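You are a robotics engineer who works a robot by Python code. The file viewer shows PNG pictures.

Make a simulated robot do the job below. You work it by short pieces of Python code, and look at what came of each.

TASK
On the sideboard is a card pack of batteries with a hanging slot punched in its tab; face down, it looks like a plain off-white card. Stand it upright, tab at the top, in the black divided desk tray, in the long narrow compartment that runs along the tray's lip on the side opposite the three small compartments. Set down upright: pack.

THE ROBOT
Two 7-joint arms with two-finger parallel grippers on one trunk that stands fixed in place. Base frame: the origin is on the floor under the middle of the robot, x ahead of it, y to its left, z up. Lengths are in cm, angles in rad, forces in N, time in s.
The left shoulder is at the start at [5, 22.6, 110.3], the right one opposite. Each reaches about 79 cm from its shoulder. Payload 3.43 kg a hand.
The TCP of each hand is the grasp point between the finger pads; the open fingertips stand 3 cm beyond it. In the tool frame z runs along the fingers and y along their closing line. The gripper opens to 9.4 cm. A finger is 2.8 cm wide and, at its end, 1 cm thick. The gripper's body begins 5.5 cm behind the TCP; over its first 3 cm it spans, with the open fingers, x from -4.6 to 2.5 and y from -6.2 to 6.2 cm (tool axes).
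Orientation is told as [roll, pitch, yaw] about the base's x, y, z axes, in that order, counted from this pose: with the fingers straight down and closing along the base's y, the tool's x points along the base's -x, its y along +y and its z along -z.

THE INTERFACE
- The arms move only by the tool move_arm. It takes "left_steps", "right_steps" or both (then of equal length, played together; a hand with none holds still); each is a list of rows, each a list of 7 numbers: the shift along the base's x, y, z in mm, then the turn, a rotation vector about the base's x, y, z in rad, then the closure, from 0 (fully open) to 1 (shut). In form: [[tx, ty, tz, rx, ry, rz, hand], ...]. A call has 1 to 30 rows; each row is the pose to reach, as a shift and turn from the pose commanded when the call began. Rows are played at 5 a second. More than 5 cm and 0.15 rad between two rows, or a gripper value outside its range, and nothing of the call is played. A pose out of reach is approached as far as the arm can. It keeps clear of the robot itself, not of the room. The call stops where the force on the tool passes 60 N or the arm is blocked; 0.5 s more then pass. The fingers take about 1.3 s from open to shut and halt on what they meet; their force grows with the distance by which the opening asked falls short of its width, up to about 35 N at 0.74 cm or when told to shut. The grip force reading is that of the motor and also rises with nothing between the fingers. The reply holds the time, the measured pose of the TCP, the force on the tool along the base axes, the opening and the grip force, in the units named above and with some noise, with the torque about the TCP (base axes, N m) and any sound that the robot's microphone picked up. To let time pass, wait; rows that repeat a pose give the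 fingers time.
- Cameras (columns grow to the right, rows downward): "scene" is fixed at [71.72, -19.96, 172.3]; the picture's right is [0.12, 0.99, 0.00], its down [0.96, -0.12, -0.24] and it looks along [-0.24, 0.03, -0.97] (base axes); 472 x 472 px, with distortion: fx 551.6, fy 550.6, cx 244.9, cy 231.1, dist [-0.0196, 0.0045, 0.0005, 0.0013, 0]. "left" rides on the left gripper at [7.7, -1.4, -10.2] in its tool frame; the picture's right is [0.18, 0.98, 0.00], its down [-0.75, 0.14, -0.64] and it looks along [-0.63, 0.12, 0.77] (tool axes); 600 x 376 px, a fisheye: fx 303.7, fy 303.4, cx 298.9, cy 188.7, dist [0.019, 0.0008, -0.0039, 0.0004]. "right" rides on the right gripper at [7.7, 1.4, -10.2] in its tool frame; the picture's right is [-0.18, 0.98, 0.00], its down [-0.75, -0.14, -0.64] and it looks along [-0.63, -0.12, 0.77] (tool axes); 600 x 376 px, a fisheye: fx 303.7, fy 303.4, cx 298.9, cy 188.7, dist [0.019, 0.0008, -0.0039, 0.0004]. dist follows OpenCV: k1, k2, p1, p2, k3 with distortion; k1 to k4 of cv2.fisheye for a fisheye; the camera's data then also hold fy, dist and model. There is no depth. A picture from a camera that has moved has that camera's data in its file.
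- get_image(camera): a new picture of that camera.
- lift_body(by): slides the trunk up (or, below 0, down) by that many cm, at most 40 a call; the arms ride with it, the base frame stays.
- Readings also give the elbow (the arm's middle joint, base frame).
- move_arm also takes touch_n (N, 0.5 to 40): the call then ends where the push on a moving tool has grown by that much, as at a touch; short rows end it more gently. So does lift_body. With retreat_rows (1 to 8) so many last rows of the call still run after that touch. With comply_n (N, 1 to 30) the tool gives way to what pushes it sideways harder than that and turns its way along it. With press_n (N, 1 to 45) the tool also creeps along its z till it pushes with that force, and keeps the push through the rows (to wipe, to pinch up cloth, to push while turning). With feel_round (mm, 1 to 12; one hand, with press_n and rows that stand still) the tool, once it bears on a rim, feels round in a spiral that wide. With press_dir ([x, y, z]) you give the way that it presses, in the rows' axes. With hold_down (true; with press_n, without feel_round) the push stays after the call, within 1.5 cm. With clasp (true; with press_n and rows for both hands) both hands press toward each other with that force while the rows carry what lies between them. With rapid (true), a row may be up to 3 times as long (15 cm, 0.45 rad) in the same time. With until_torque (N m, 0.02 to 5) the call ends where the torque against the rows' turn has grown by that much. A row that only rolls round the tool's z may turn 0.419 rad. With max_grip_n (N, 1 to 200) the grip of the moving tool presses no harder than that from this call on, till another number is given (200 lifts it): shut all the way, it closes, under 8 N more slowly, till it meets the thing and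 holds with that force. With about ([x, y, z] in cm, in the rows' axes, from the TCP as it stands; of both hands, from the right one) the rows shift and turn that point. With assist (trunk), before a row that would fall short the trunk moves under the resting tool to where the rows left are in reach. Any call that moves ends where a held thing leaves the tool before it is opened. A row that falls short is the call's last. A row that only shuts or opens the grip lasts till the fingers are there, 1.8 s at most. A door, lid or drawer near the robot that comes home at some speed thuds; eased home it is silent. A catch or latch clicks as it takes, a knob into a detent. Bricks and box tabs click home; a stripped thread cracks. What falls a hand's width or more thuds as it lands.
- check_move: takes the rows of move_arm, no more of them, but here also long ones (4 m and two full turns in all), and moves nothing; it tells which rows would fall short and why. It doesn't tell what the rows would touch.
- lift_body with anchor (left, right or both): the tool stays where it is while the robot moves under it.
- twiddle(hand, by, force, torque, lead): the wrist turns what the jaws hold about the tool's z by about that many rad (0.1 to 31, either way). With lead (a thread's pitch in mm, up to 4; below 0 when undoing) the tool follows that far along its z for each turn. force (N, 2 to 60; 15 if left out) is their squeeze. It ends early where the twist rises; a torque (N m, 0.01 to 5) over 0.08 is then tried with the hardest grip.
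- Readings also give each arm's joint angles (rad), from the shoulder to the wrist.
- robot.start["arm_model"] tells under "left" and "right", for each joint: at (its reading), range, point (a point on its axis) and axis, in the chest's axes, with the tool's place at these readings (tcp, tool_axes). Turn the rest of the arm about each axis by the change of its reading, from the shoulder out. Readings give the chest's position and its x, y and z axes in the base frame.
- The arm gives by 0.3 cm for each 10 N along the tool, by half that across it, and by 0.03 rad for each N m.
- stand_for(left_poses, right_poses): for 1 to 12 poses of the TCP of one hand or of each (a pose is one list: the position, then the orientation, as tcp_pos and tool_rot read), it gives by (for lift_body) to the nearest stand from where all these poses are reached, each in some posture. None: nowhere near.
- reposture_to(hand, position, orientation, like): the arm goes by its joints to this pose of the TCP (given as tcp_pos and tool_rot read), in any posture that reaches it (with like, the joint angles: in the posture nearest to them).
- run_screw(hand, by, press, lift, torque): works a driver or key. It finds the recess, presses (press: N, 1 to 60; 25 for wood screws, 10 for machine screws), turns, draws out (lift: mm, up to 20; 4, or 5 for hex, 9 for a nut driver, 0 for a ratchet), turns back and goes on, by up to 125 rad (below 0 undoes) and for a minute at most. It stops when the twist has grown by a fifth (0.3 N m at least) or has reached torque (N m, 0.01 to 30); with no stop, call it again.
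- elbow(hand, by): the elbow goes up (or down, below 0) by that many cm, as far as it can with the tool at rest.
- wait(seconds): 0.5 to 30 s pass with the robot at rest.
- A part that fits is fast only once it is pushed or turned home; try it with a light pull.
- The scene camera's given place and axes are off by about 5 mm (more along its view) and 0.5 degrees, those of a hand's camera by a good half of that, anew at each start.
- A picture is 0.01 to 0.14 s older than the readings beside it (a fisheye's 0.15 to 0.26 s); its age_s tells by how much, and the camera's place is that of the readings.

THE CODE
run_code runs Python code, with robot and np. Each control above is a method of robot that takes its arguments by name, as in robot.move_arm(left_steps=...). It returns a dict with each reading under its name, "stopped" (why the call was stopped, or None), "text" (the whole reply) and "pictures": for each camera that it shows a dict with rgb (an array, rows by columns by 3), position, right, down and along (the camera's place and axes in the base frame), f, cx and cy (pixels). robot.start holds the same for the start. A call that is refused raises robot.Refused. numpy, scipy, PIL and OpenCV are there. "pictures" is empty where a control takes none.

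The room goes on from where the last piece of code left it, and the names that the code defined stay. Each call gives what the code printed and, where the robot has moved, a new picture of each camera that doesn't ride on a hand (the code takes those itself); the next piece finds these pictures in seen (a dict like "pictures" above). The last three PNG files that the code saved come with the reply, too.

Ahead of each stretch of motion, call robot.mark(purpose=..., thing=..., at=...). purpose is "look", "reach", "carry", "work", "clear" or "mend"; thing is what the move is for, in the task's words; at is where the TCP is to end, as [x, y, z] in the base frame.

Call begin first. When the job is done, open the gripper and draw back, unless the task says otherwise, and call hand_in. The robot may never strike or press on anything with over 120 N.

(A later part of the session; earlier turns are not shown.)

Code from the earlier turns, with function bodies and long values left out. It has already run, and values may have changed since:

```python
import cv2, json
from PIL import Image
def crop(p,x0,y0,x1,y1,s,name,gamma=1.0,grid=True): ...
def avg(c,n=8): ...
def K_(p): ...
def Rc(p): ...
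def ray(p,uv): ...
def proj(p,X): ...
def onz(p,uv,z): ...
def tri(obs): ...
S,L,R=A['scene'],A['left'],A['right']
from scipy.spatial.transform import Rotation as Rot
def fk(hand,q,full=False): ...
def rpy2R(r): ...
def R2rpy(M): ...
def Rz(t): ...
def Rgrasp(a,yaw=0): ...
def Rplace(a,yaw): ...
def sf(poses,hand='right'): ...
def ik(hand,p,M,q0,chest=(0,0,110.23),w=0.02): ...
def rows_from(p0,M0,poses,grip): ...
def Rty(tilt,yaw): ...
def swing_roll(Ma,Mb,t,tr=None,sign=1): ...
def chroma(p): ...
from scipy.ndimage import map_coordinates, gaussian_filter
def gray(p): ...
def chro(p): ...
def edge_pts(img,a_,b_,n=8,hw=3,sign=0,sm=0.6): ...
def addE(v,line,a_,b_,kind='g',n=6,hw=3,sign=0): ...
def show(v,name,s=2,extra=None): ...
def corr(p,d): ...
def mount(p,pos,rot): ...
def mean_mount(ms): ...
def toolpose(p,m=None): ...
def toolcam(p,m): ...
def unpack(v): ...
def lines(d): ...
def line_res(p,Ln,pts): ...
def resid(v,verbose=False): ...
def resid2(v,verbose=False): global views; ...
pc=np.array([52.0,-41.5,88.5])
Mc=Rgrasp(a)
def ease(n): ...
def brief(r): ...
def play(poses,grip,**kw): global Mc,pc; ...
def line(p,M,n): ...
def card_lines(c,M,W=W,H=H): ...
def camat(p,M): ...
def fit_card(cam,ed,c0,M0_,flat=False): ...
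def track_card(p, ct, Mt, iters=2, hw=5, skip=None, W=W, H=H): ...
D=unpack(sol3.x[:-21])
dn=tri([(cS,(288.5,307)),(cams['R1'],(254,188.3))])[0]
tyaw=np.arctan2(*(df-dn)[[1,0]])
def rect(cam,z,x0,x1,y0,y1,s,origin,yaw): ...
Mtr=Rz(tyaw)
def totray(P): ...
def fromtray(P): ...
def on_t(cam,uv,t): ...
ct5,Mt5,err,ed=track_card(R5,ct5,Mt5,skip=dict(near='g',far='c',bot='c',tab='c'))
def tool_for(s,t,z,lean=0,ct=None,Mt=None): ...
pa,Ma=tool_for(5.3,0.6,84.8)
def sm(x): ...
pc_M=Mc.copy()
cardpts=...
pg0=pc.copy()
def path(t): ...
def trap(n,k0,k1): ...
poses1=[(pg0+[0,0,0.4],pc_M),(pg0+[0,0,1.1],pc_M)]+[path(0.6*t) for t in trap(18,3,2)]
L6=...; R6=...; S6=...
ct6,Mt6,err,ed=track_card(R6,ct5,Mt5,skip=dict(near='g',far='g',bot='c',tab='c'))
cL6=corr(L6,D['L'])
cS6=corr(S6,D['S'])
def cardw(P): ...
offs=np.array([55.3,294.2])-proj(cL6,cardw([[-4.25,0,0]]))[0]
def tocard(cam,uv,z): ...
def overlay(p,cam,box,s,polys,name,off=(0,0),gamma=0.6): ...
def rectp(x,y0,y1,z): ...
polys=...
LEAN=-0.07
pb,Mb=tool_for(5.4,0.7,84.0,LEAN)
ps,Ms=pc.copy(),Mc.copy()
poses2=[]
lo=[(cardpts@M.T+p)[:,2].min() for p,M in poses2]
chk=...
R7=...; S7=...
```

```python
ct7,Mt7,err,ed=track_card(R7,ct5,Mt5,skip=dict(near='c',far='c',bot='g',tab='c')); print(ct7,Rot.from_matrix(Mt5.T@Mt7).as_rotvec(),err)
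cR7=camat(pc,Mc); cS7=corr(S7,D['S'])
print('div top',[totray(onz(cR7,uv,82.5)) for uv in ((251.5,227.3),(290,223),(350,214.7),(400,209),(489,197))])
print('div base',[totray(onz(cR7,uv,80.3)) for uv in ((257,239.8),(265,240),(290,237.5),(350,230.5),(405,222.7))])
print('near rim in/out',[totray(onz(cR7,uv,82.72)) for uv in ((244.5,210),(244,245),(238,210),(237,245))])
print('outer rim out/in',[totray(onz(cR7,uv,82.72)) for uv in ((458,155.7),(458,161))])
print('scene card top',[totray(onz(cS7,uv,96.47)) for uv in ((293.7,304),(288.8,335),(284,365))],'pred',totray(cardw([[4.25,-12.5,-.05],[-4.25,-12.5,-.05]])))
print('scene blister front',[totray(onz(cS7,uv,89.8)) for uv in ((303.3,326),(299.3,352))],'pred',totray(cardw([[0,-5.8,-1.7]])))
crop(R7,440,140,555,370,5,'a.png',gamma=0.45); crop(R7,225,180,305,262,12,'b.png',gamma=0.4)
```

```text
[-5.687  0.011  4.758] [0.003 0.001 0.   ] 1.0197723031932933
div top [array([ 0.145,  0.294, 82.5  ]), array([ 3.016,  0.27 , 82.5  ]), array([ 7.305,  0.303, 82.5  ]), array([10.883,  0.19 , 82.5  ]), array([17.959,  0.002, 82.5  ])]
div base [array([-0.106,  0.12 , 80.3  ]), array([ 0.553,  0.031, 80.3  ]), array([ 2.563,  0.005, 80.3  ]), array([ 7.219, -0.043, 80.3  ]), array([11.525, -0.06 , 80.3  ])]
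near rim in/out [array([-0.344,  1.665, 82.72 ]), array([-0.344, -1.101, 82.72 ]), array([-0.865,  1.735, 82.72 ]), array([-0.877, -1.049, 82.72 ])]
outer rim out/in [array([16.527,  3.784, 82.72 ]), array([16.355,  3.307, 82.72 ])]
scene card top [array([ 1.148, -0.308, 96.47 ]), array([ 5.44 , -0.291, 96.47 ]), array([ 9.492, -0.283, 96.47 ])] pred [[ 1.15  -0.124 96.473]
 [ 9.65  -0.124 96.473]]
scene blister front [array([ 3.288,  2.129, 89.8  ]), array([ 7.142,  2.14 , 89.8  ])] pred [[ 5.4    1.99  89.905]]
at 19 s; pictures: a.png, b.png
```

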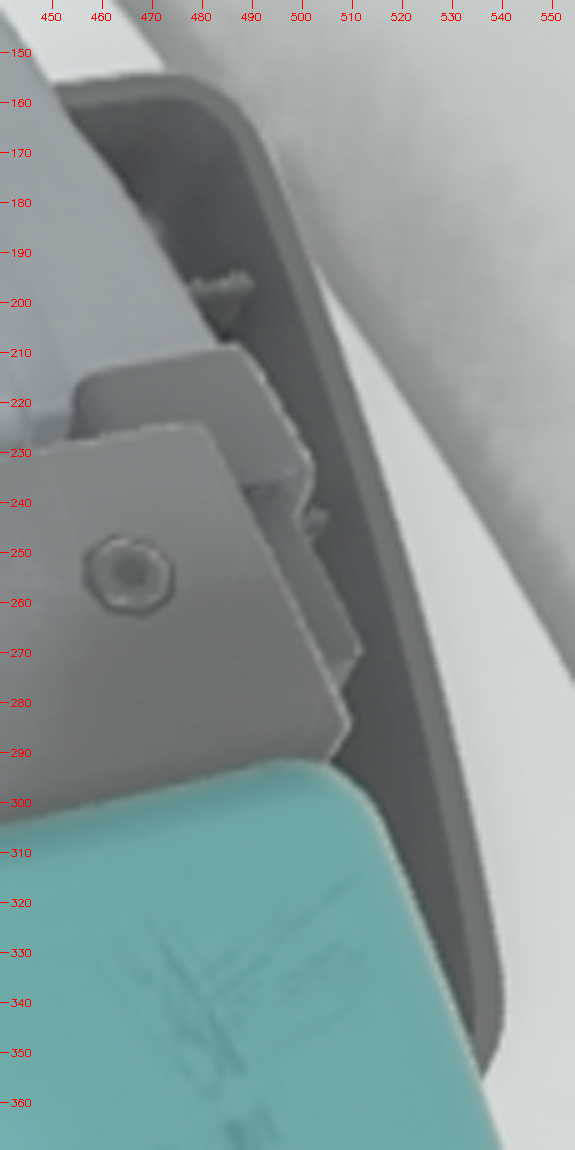

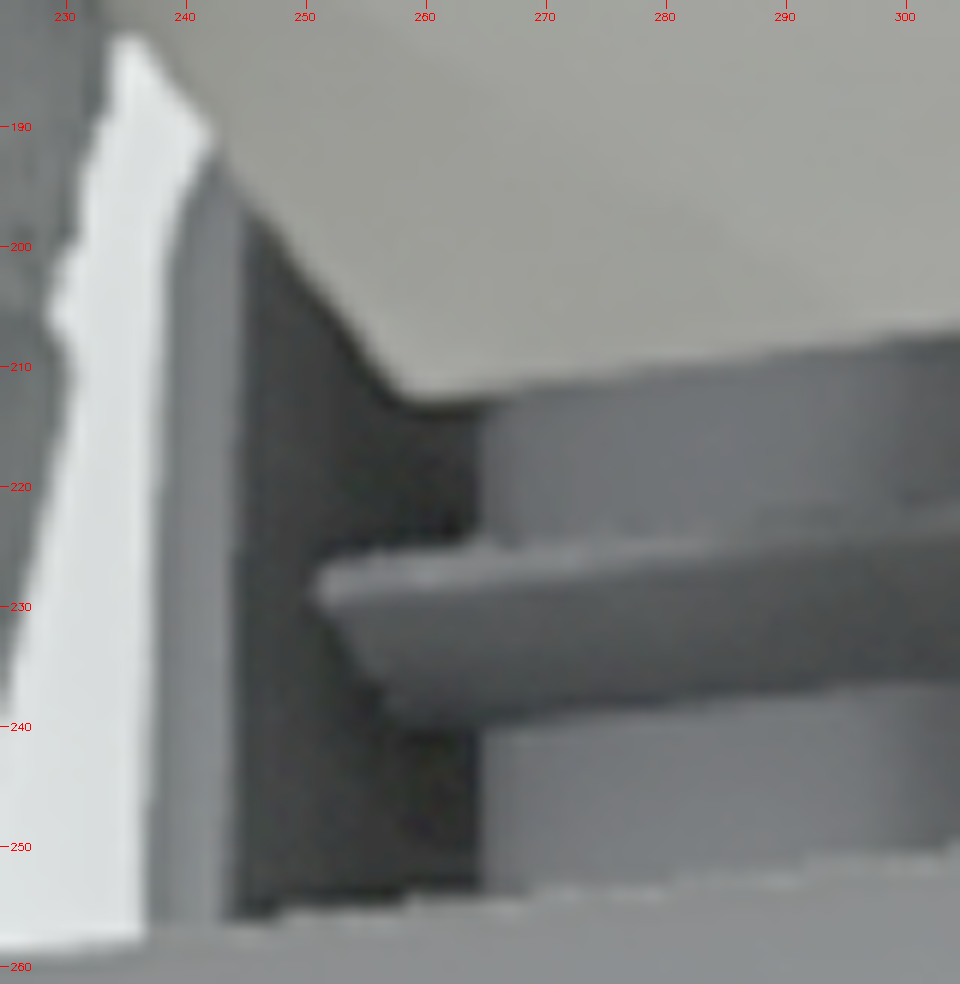

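```python
zs=[83.8,83.4,82.9,82.4,81.9,81.45,81.05,80.8,80.65,80.6]
ts=[0.72,0.78,0.85,0.88,0.9,0.93,1.0,1.1,1.22,1.3]
robot.mark(purpose='carry',thing='card pack of batteries',at=[float(v) for v in tool_for(5.4,1.3,80.3,LEAN)[0]])
r8=play([tool_for(5.4,t,z,LEAN) for t,z in zip(ts,zs)],1.0,touch_n=3)
w8=robot.wait(seconds=0.5); print([l for l in w8['text'].split('\n') if l.startswith('right') and 'force' in l])
R8,S8=avg('right',10),avg('scene',10)
def shift(pa_,pb_,box):
    x0,y0,x1,y1=box; A_=gaussian_filter(gray(pa_),0.8)[y0:y1,x0:x1]; B_=gaussian_filter(gray(pb_),0.8)[y0:y1,x0:x1]
    cc,Wm=cv2.findTransformECC(A_,B_,np.eye(2,3,dtype=np.float32),cv2.MOTION_TRANSLATION,(3,200,1e-7)); return Wm[:,2]*0.163,round(cc,3)
print('tray shift cm far-left corner',shift(S7,S8,(265,390,310,436)),'far-right',shift(S7,S8,(186,385,230,422)))
crop(R8,0,0,600,376,2,'a.png',grid=False,gamma=0.6); crop(S8,230,280,330,400,8,'b.png',gamma=0.55); crop(R8,210,150,440,270,5,'c.png',gamma=0.5)
```

```text
stopped: None
clock: 21.8
right_tcp_pos: [68.27, -13.3, 87.61]
right_tool_rot: [0.0, 1.205, -1.873]
right_contact_force: [0.3, -0.4, -0.8]
right_torque: [-0.05, -0.01, 0.01]
right_opening: 8.47
right_gripper_force: 16.5
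right_joint angles: [1.346, 0.351, -1.061, 0.51, 2.265, -1.204, 1.737]
right_elbow: [33.82, -31.45, 94.6]
right joints allow a turn about the tool's z of: [1.222, -4.712]
trunk travel left (down, up): [-3.0, 23.6]
chest position: [0.01, 0.03, 100.32]
fk [ 68.317 -13.202  87.571]
cmd [ 68.389 -13.25   87.529] [-0.004  1.206 -1.879]
['right_contact_force: [1.2, 0.0, -1.0]', 'right_mean force: [-0.06, -0.07, -1.23]', 'right_gripper_force: 16.3']
tray shift cm far-left corner (array([ 0.214, -0.008], dtype=float32), 0.987) far-right (array([0.188, 0.045], dtype=float32), 0.989)
at 22 s; pictures: scene, a.png, b.png, c.png
```

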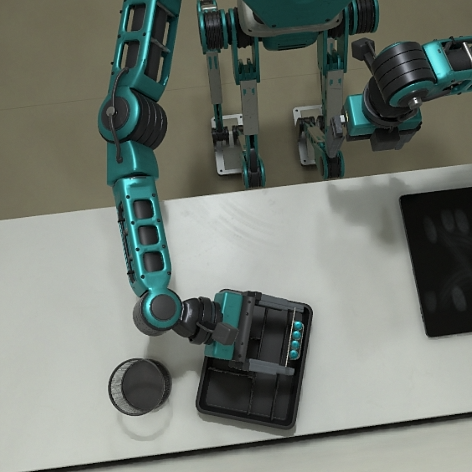

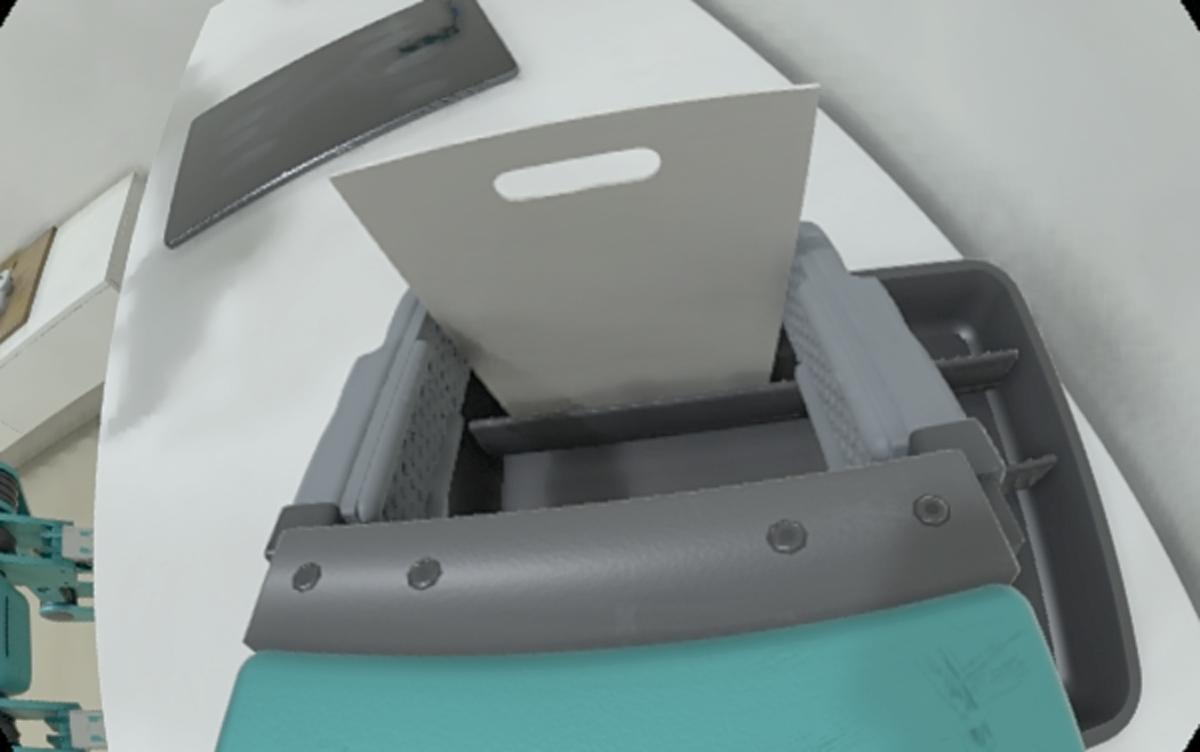

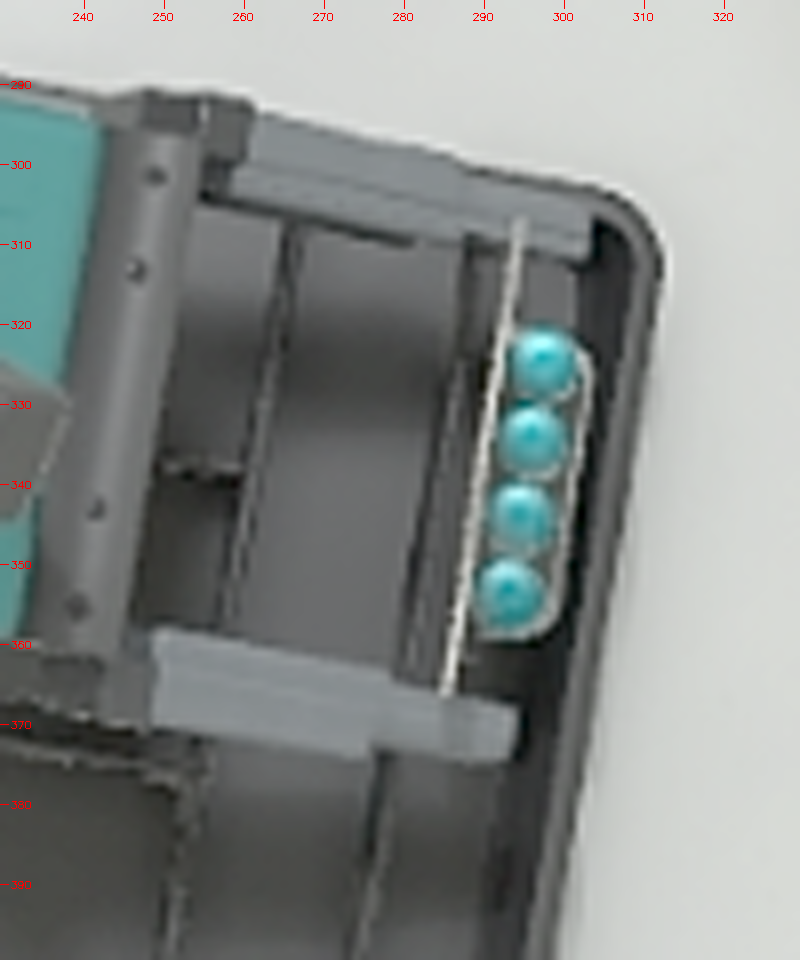

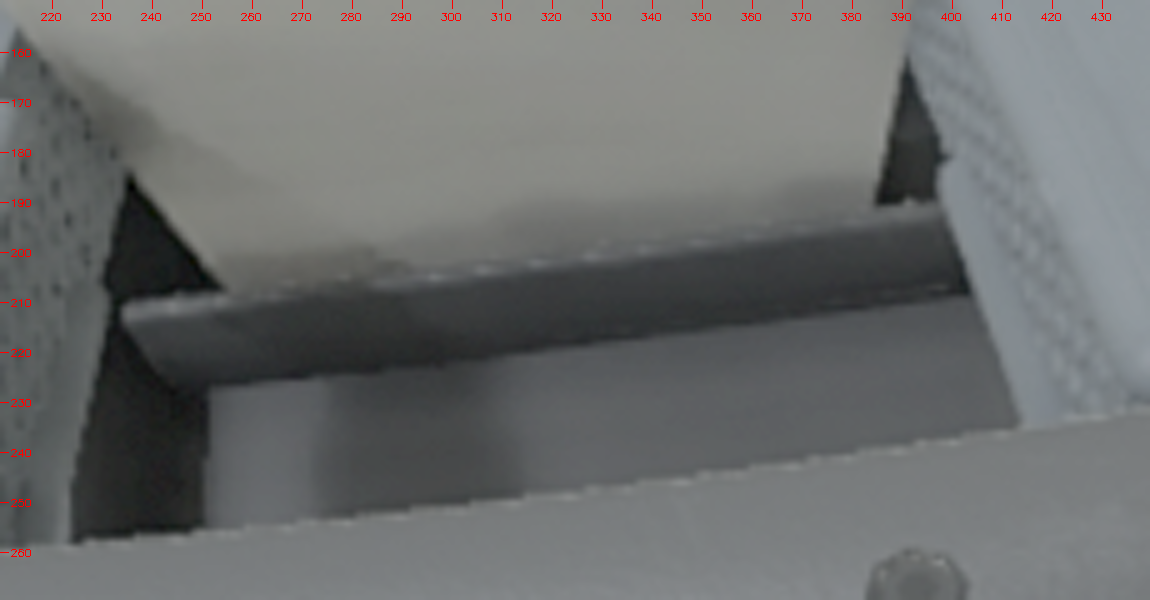

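```python
robot.mark(purpose='carry',thing='card pack of batteries',at=[float(v) for v in tool_for(5.4,1.3,80.2,LEAN)[0]])
r9=play([tool_for(5.4,1.3,z,LEAN) for z in np.linspace(80.6,79.9,9)[1:]],1.0,touch_n=2.5)
w9=robot.wait(seconds=0.5); brief(w9)
R9,S9=avg('right',10),avg('scene',10)
print('tray shift cm',shift(S7,S9,(265,390,310,436)),shift(S7,S9,(186,385,230,422)))
crop(R9,0,0,600,376,2,'a.png',grid=False,gamma=0.6); crop(S9,230,280,330,400,8,'b.png',gamma=0.55)
```

```text
stopped: stopped in row 5 (right hand): the force on the tool changed by as much as was asked; the commanded pose now lies on the row's line, as far along as the tool got
clock: 23.9
right_tcp_pos: [68.32, -13.14, 87.31]
right_tool_rot: [0.006, 1.207, -1.87]
right_contact_force: [-0.4, 0.3, 1.0]
right_torque: [0.02, -0.05, 0.02]
right_opening: 8.47
right_gripper_force: 15.9
right_joint angles: [1.342, 0.346, -1.056, 0.499, 2.264, -1.206, 1.728]
right_elbow: [33.59, -31.17, 94.88]
right joints allow a turn about the tool's z of: [1.222, -4.712]
trunk travel left (down, up): [-3.1, 23.6]
chest position: [-0.0, 0.03, 100.32]
stopped in row 5 (right hand): the force on the tool changed by as much as was asked; the commanded pose now lies on the row's line, as far along as the tool got
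fk [ 68.346 -13.225  87.274]
cmd [ 68.389 -13.25   86.829] [-0.004  1.206 -1.879]
stopped: None
clock: 24.4
right_tcp_pos: [68.32, -13.13, 87.31]
right_tool_rot: [0.006, 1.207, -1.87]
right_contact_force: [1.1, -0.2, 0.6]
right_mean force: [0.19, 0.08, 0.56]
right_torque: [0.0, -0.08, 0.0]
right_opening: 8.47
right_gripper_force: 16.2
right_joint angles: [1.344, 0.346, -1.056, 0.499, 2.264, -1.206, 1.728]
right_elbow: [33.59, -31.17, 94.88]
trunk travel left (down, up): [-3.1, 23.6]
chest position: [-0.0, 0.03, 100.32]
fk [ 68.372 -13.225  87.401]
tray shift cm (array([0.339, 0.   ], dtype=float32), 0.995) (array([0.305, 0.048], dtype=float32), 0.988)
at 24 s; pictures: scene, a.png, b.png
```

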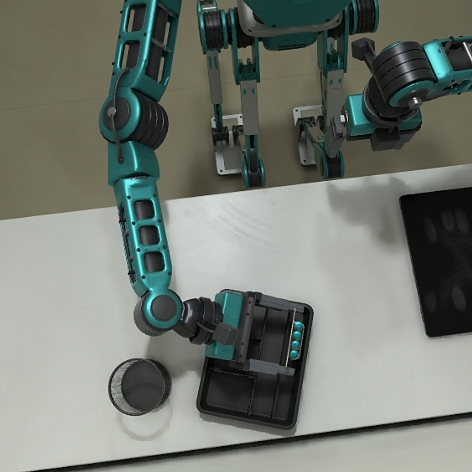

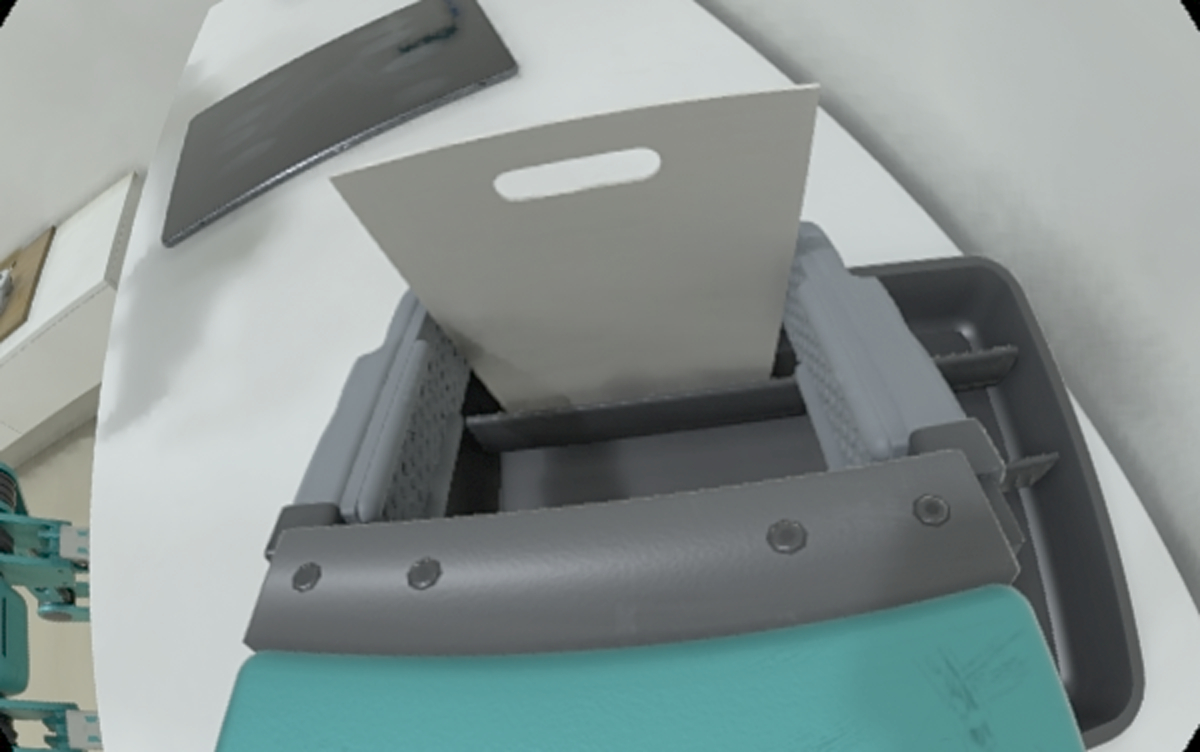

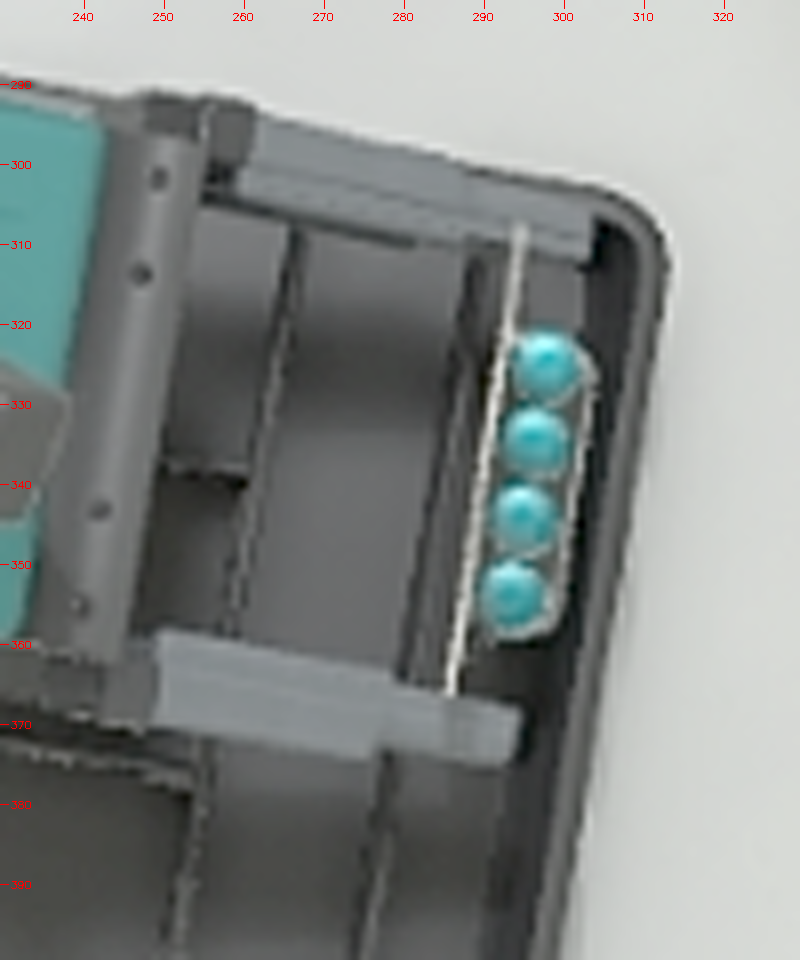

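```python
pc=np.array([68.39,-13.25,87.28])
pend=pc+Mtr@np.array([-3,-9,10])
robot.mark(purpose='clear',thing='card pack of batteries',at=[float(v) for v in pc])
r10=play([(pc,Mc)]*4,0.0)
R10,S10=avg('right',10),avg('scene',10)
print('tray shift cm',shift(S7,S10,(265,390,310,436)),shift(S7,S10,(186,385,230,422)))
crop(R10,0,0,600,376,2,'a.png',grid=False,gamma=0.6); crop(S10,230,280,340,400,8,'b.png',gamma=0.55)
```

```text
stopped: None
clock: 25.5
right_tcp_pos: [68.32, -13.14, 87.3]
right_tool_rot: [0.006, 1.207, -1.87]
right_contact_force: [0.1, -0.9, -0.3]
right_mean force: [0.05, -0.04, 0.05]
right_torque: [-0.02, 0.0, -0.01]
right_opening: 9.36
right_gripper_force: 0.0
right_joint angles: [1.342, 0.346, -1.056, 0.499, 2.264, -1.206, 1.728]
right_elbow: [33.59, -31.17, 94.88]
right joints allow a turn about the tool's z of: [1.222, -4.712]
trunk travel left (down, up): [-3.1, 23.6]
chest position: [-0.0, 0.03, 100.32]
fk [ 68.346 -13.225  87.274]
cmd [ 68.39 -13.25  87.28] [-0.004  1.206 -1.879]
tray shift cm (array([ 0.333, -0.008], dtype=float32), 0.996) (array([0.307, 0.044], dtype=float32), 0.988)
at 26 s; pictures: scene, a.png, b.png
```

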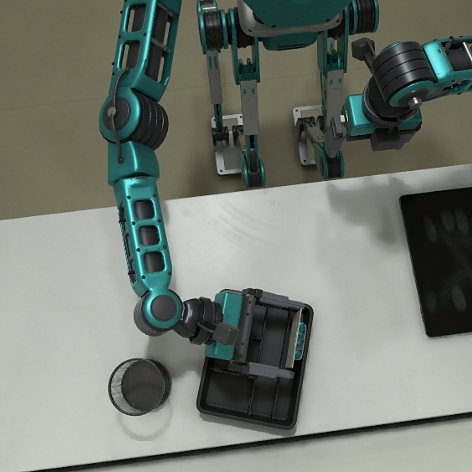

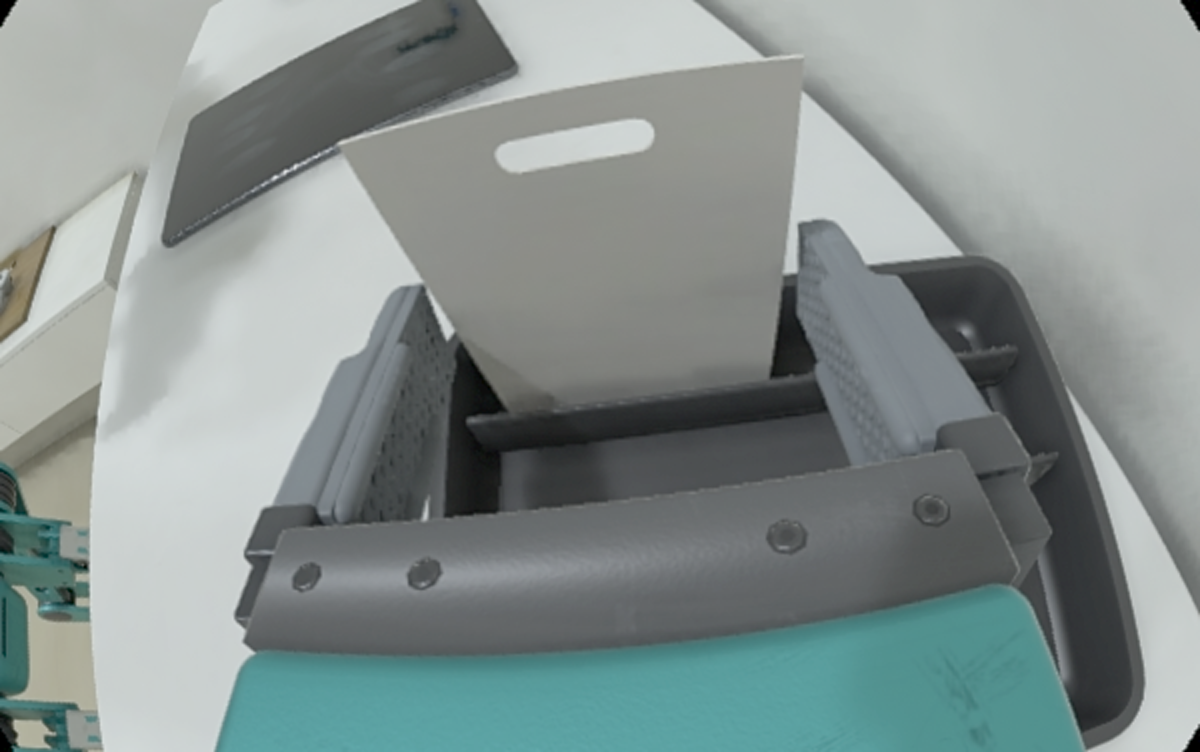

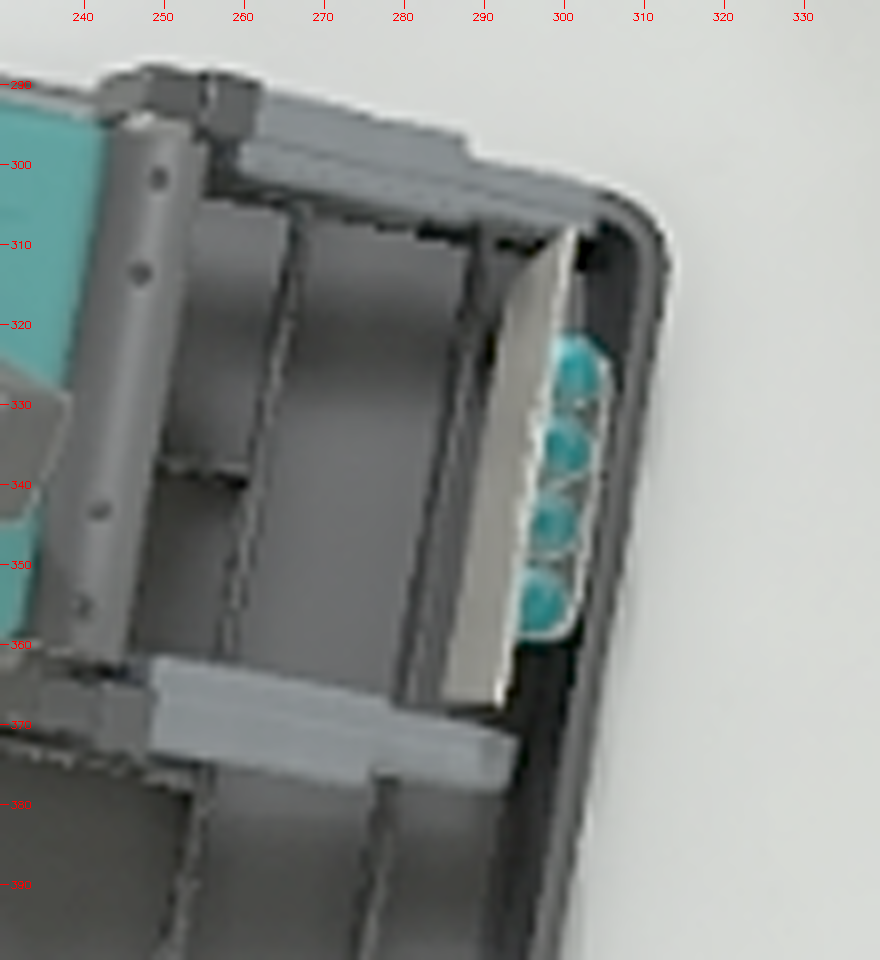

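```python
def lean_meas(p):
    cam=corr(p,D['S'])
    im,xs,ys=rect(cam,92.7,1.6,9.2,-1.5,8,40,dn,tyaw)
    rows=((xs>1.9)&(xs<2.6))|((xs>8.7)&(xs<9.1))
    pr=im[rows][...,0].mean(0); g=np.gradient(gaussian_filter(pr,2))
    i1=np.argmax(g*(ys<1.0)); j=np.argmin(g*((ys>ys[i1])&(ys<ys[i1]+2.0)))
    tb=totray(onz(cam,proj(cam,fromtray([5,ys[i1],92.7]))[0],80.3))[1]; tt=ys[j]-0.1
    return round(tb,2),round(tt,2),round(np.degrees(np.arcsin((tt-tb)/12.5)),1)
print(lean_meas(S10))
for s_ in (1,2,4):
    robot.wait(seconds=s_); S11=avg('scene',8); print(s_,lean_meas(S11))
R11=avg('right',8)
crop(R11,0,0,600,376,2,'a.png',grid=False,gamma=0.6); crop(S11,230,280,340,400,8,'b.png',gamma=0.55)
```

```text
(np.float64(2.1), np.float64(1.15), np.float64(-4.4))
1 (np.float64(2.1), np.float64(1.15), np.float64(-4.4))
2 (np.float64(2.1), np.float64(1.15), np.float64(-4.4))
4 (np.float64(2.1), np.float64(1.15), np.float64(-4.4))
at 33 s; pictures: scene, a.png, b.png
```

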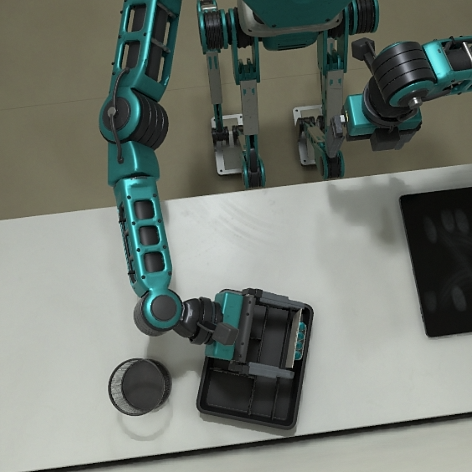

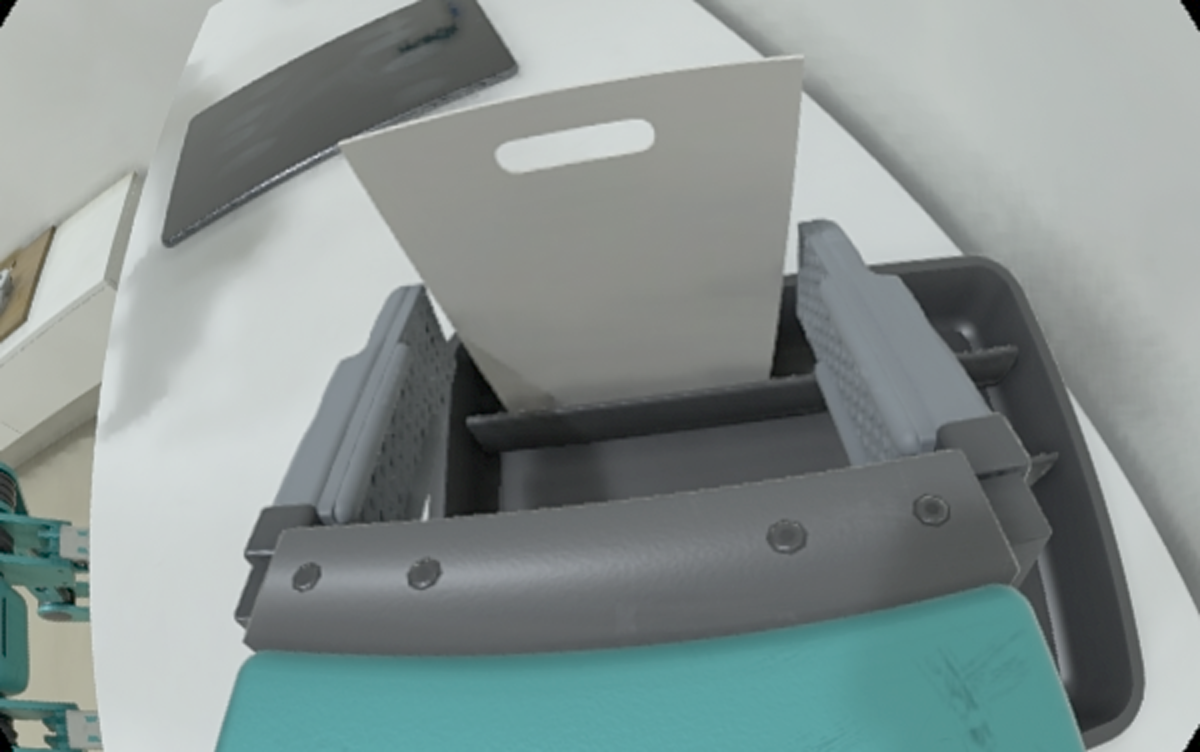

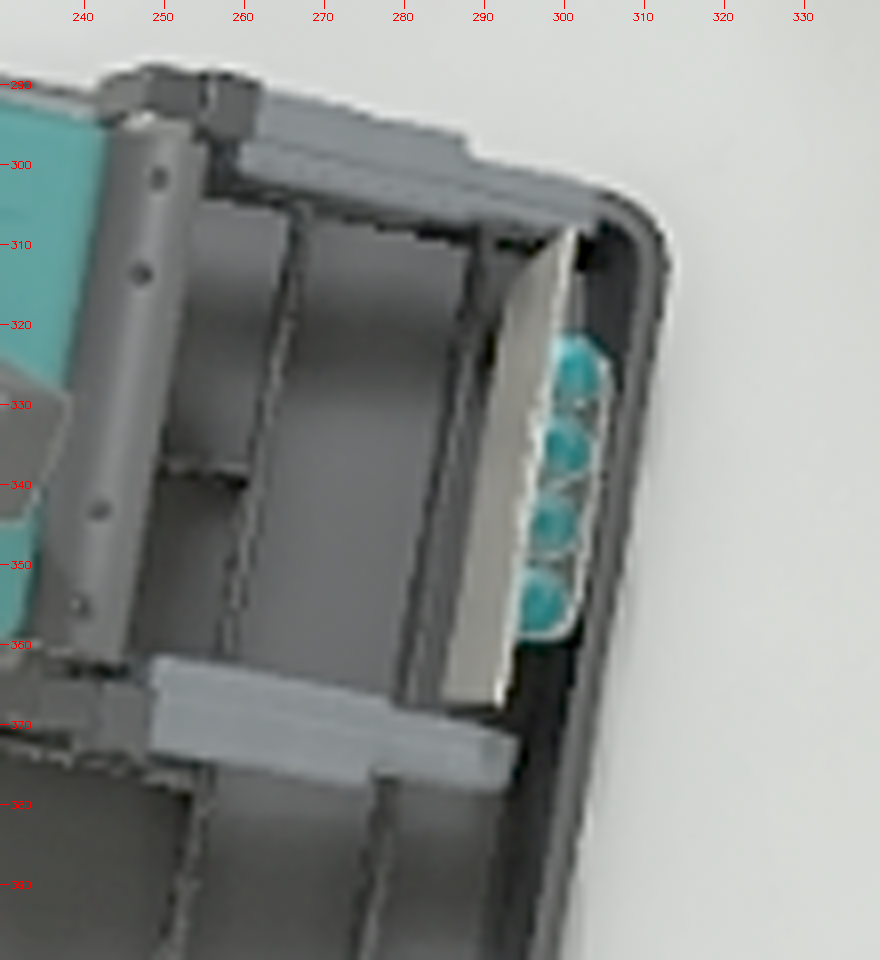

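```python
poses=[]
for t in ease(11):
    poses.append((pc+Mtr@np.array([-8*np.clip((t-0.3)/0.7,0,1)**1.5,-11*t,10*t]),Mc))
chk=robot.check_move(right_steps=rows_from(pc,Mc,poses,0.0))['text']; print(chk)
if chk.startswith('every'):
    robot.mark(purpose='clear',thing='card pack of batteries',at=[float(v) for v in poses[-1][0]])
    r12=play(poses,0.0)
    robot.wait(seconds=1)
    R12,S12=avg('right',8),avg('scene',8)
    cam=corr(S12,D['S'])
    bot=totray(onz(cam,edge_pts(gray(S12),(291,325),(285.5,360),6,2).mean(0),80.3)); top=totray(onz(cam,(296.6,338),92.8))
    print('bottom',bot,'top',top,'lean deg',np.degrees(np.arcsin((top[1]-0.05-bot[1])/12.5)))
    print('pack shift since release',shift(S11,S12,(285,322,308,360)))
    print('tray',shift(S,S12,(265,390,310,436)),'cup',shift(S,S12,(104,385,175,420)),'tablet',shift(S,S12,(410,290,470,345)))
    crop(R12,0,0,600,376,2,'a.png',grid=False,gamma=0.6); crop(S12,185,275,330,440,6,'b.png',gamma=0.55)
```

```text
every row is in reach
stopped: None
clock: 35.2
right_tcp_pos: [57.44, -21.3, 97.58]
right_tool_rot: [0.003, 1.207, -1.872]
right_contact_force: [0.3, -0.5, -0.5]
right_torque: [0.02, -0.01, 0.03]
right_opening: 9.36
right_gripper_force: 0.1
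right_joint angles: [1.316, 0.906, -1.016, 1.312, 2.307, -1.134, 2.115]
right_elbow: [24.47, -45.47, 96.06]
right joints allow a turn about the tool's z of: [1.047, -5.236]
trunk travel left (down, up): [-3.1, 23.6]
chest position: [-0.0, 0.03, 100.28]
fk [ 57.424 -21.246  97.534]
cmd [ 57.423 -21.295  97.28 ] [-0.004  1.206 -1.879]
bottom [ 5.549  1.125 80.3  ] top [ 5.404  1.153 92.8  ] lean deg -0.09849180366769
pack shift since release (array([-0.08 ,  0.013], dtype=float32), 0.97)
tray (array([ 0.315, -0.007], dtype=float32), 0.999) cup (array([ 0.01 , -0.008], dtype=float32), 0.998) tablet (array([-0.022, -0.001], dtype=float32), 0.997)
at 36 s; pictures: scene, a.png, b.png
```

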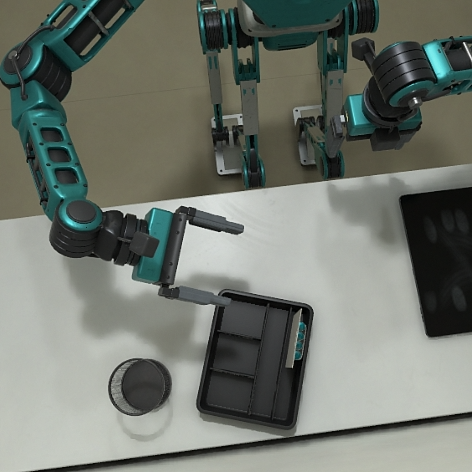

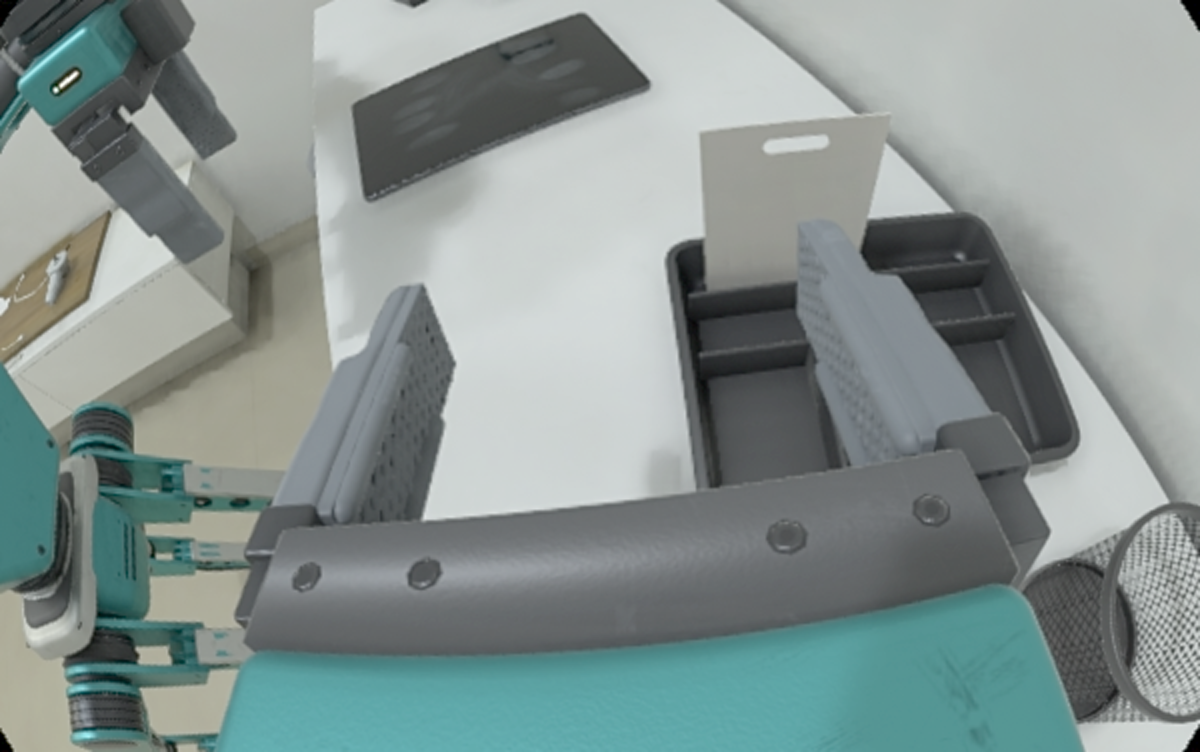

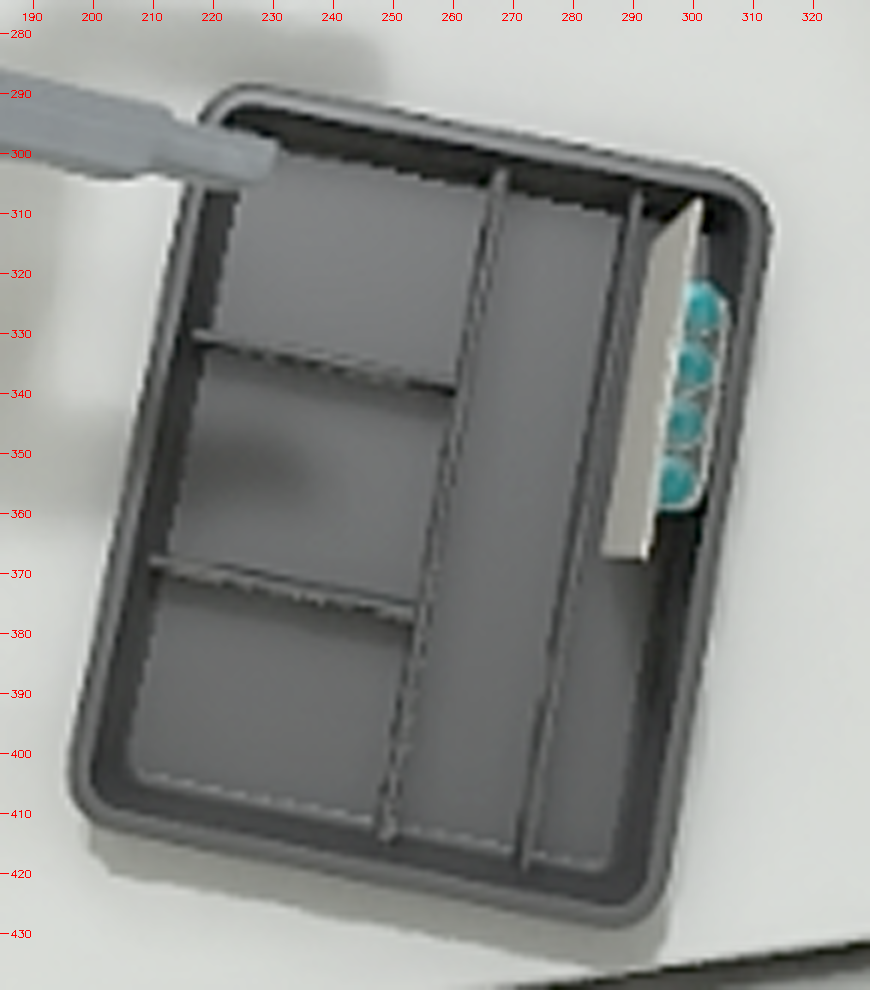

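Request:
hand_in()

```text
Handed in.
```

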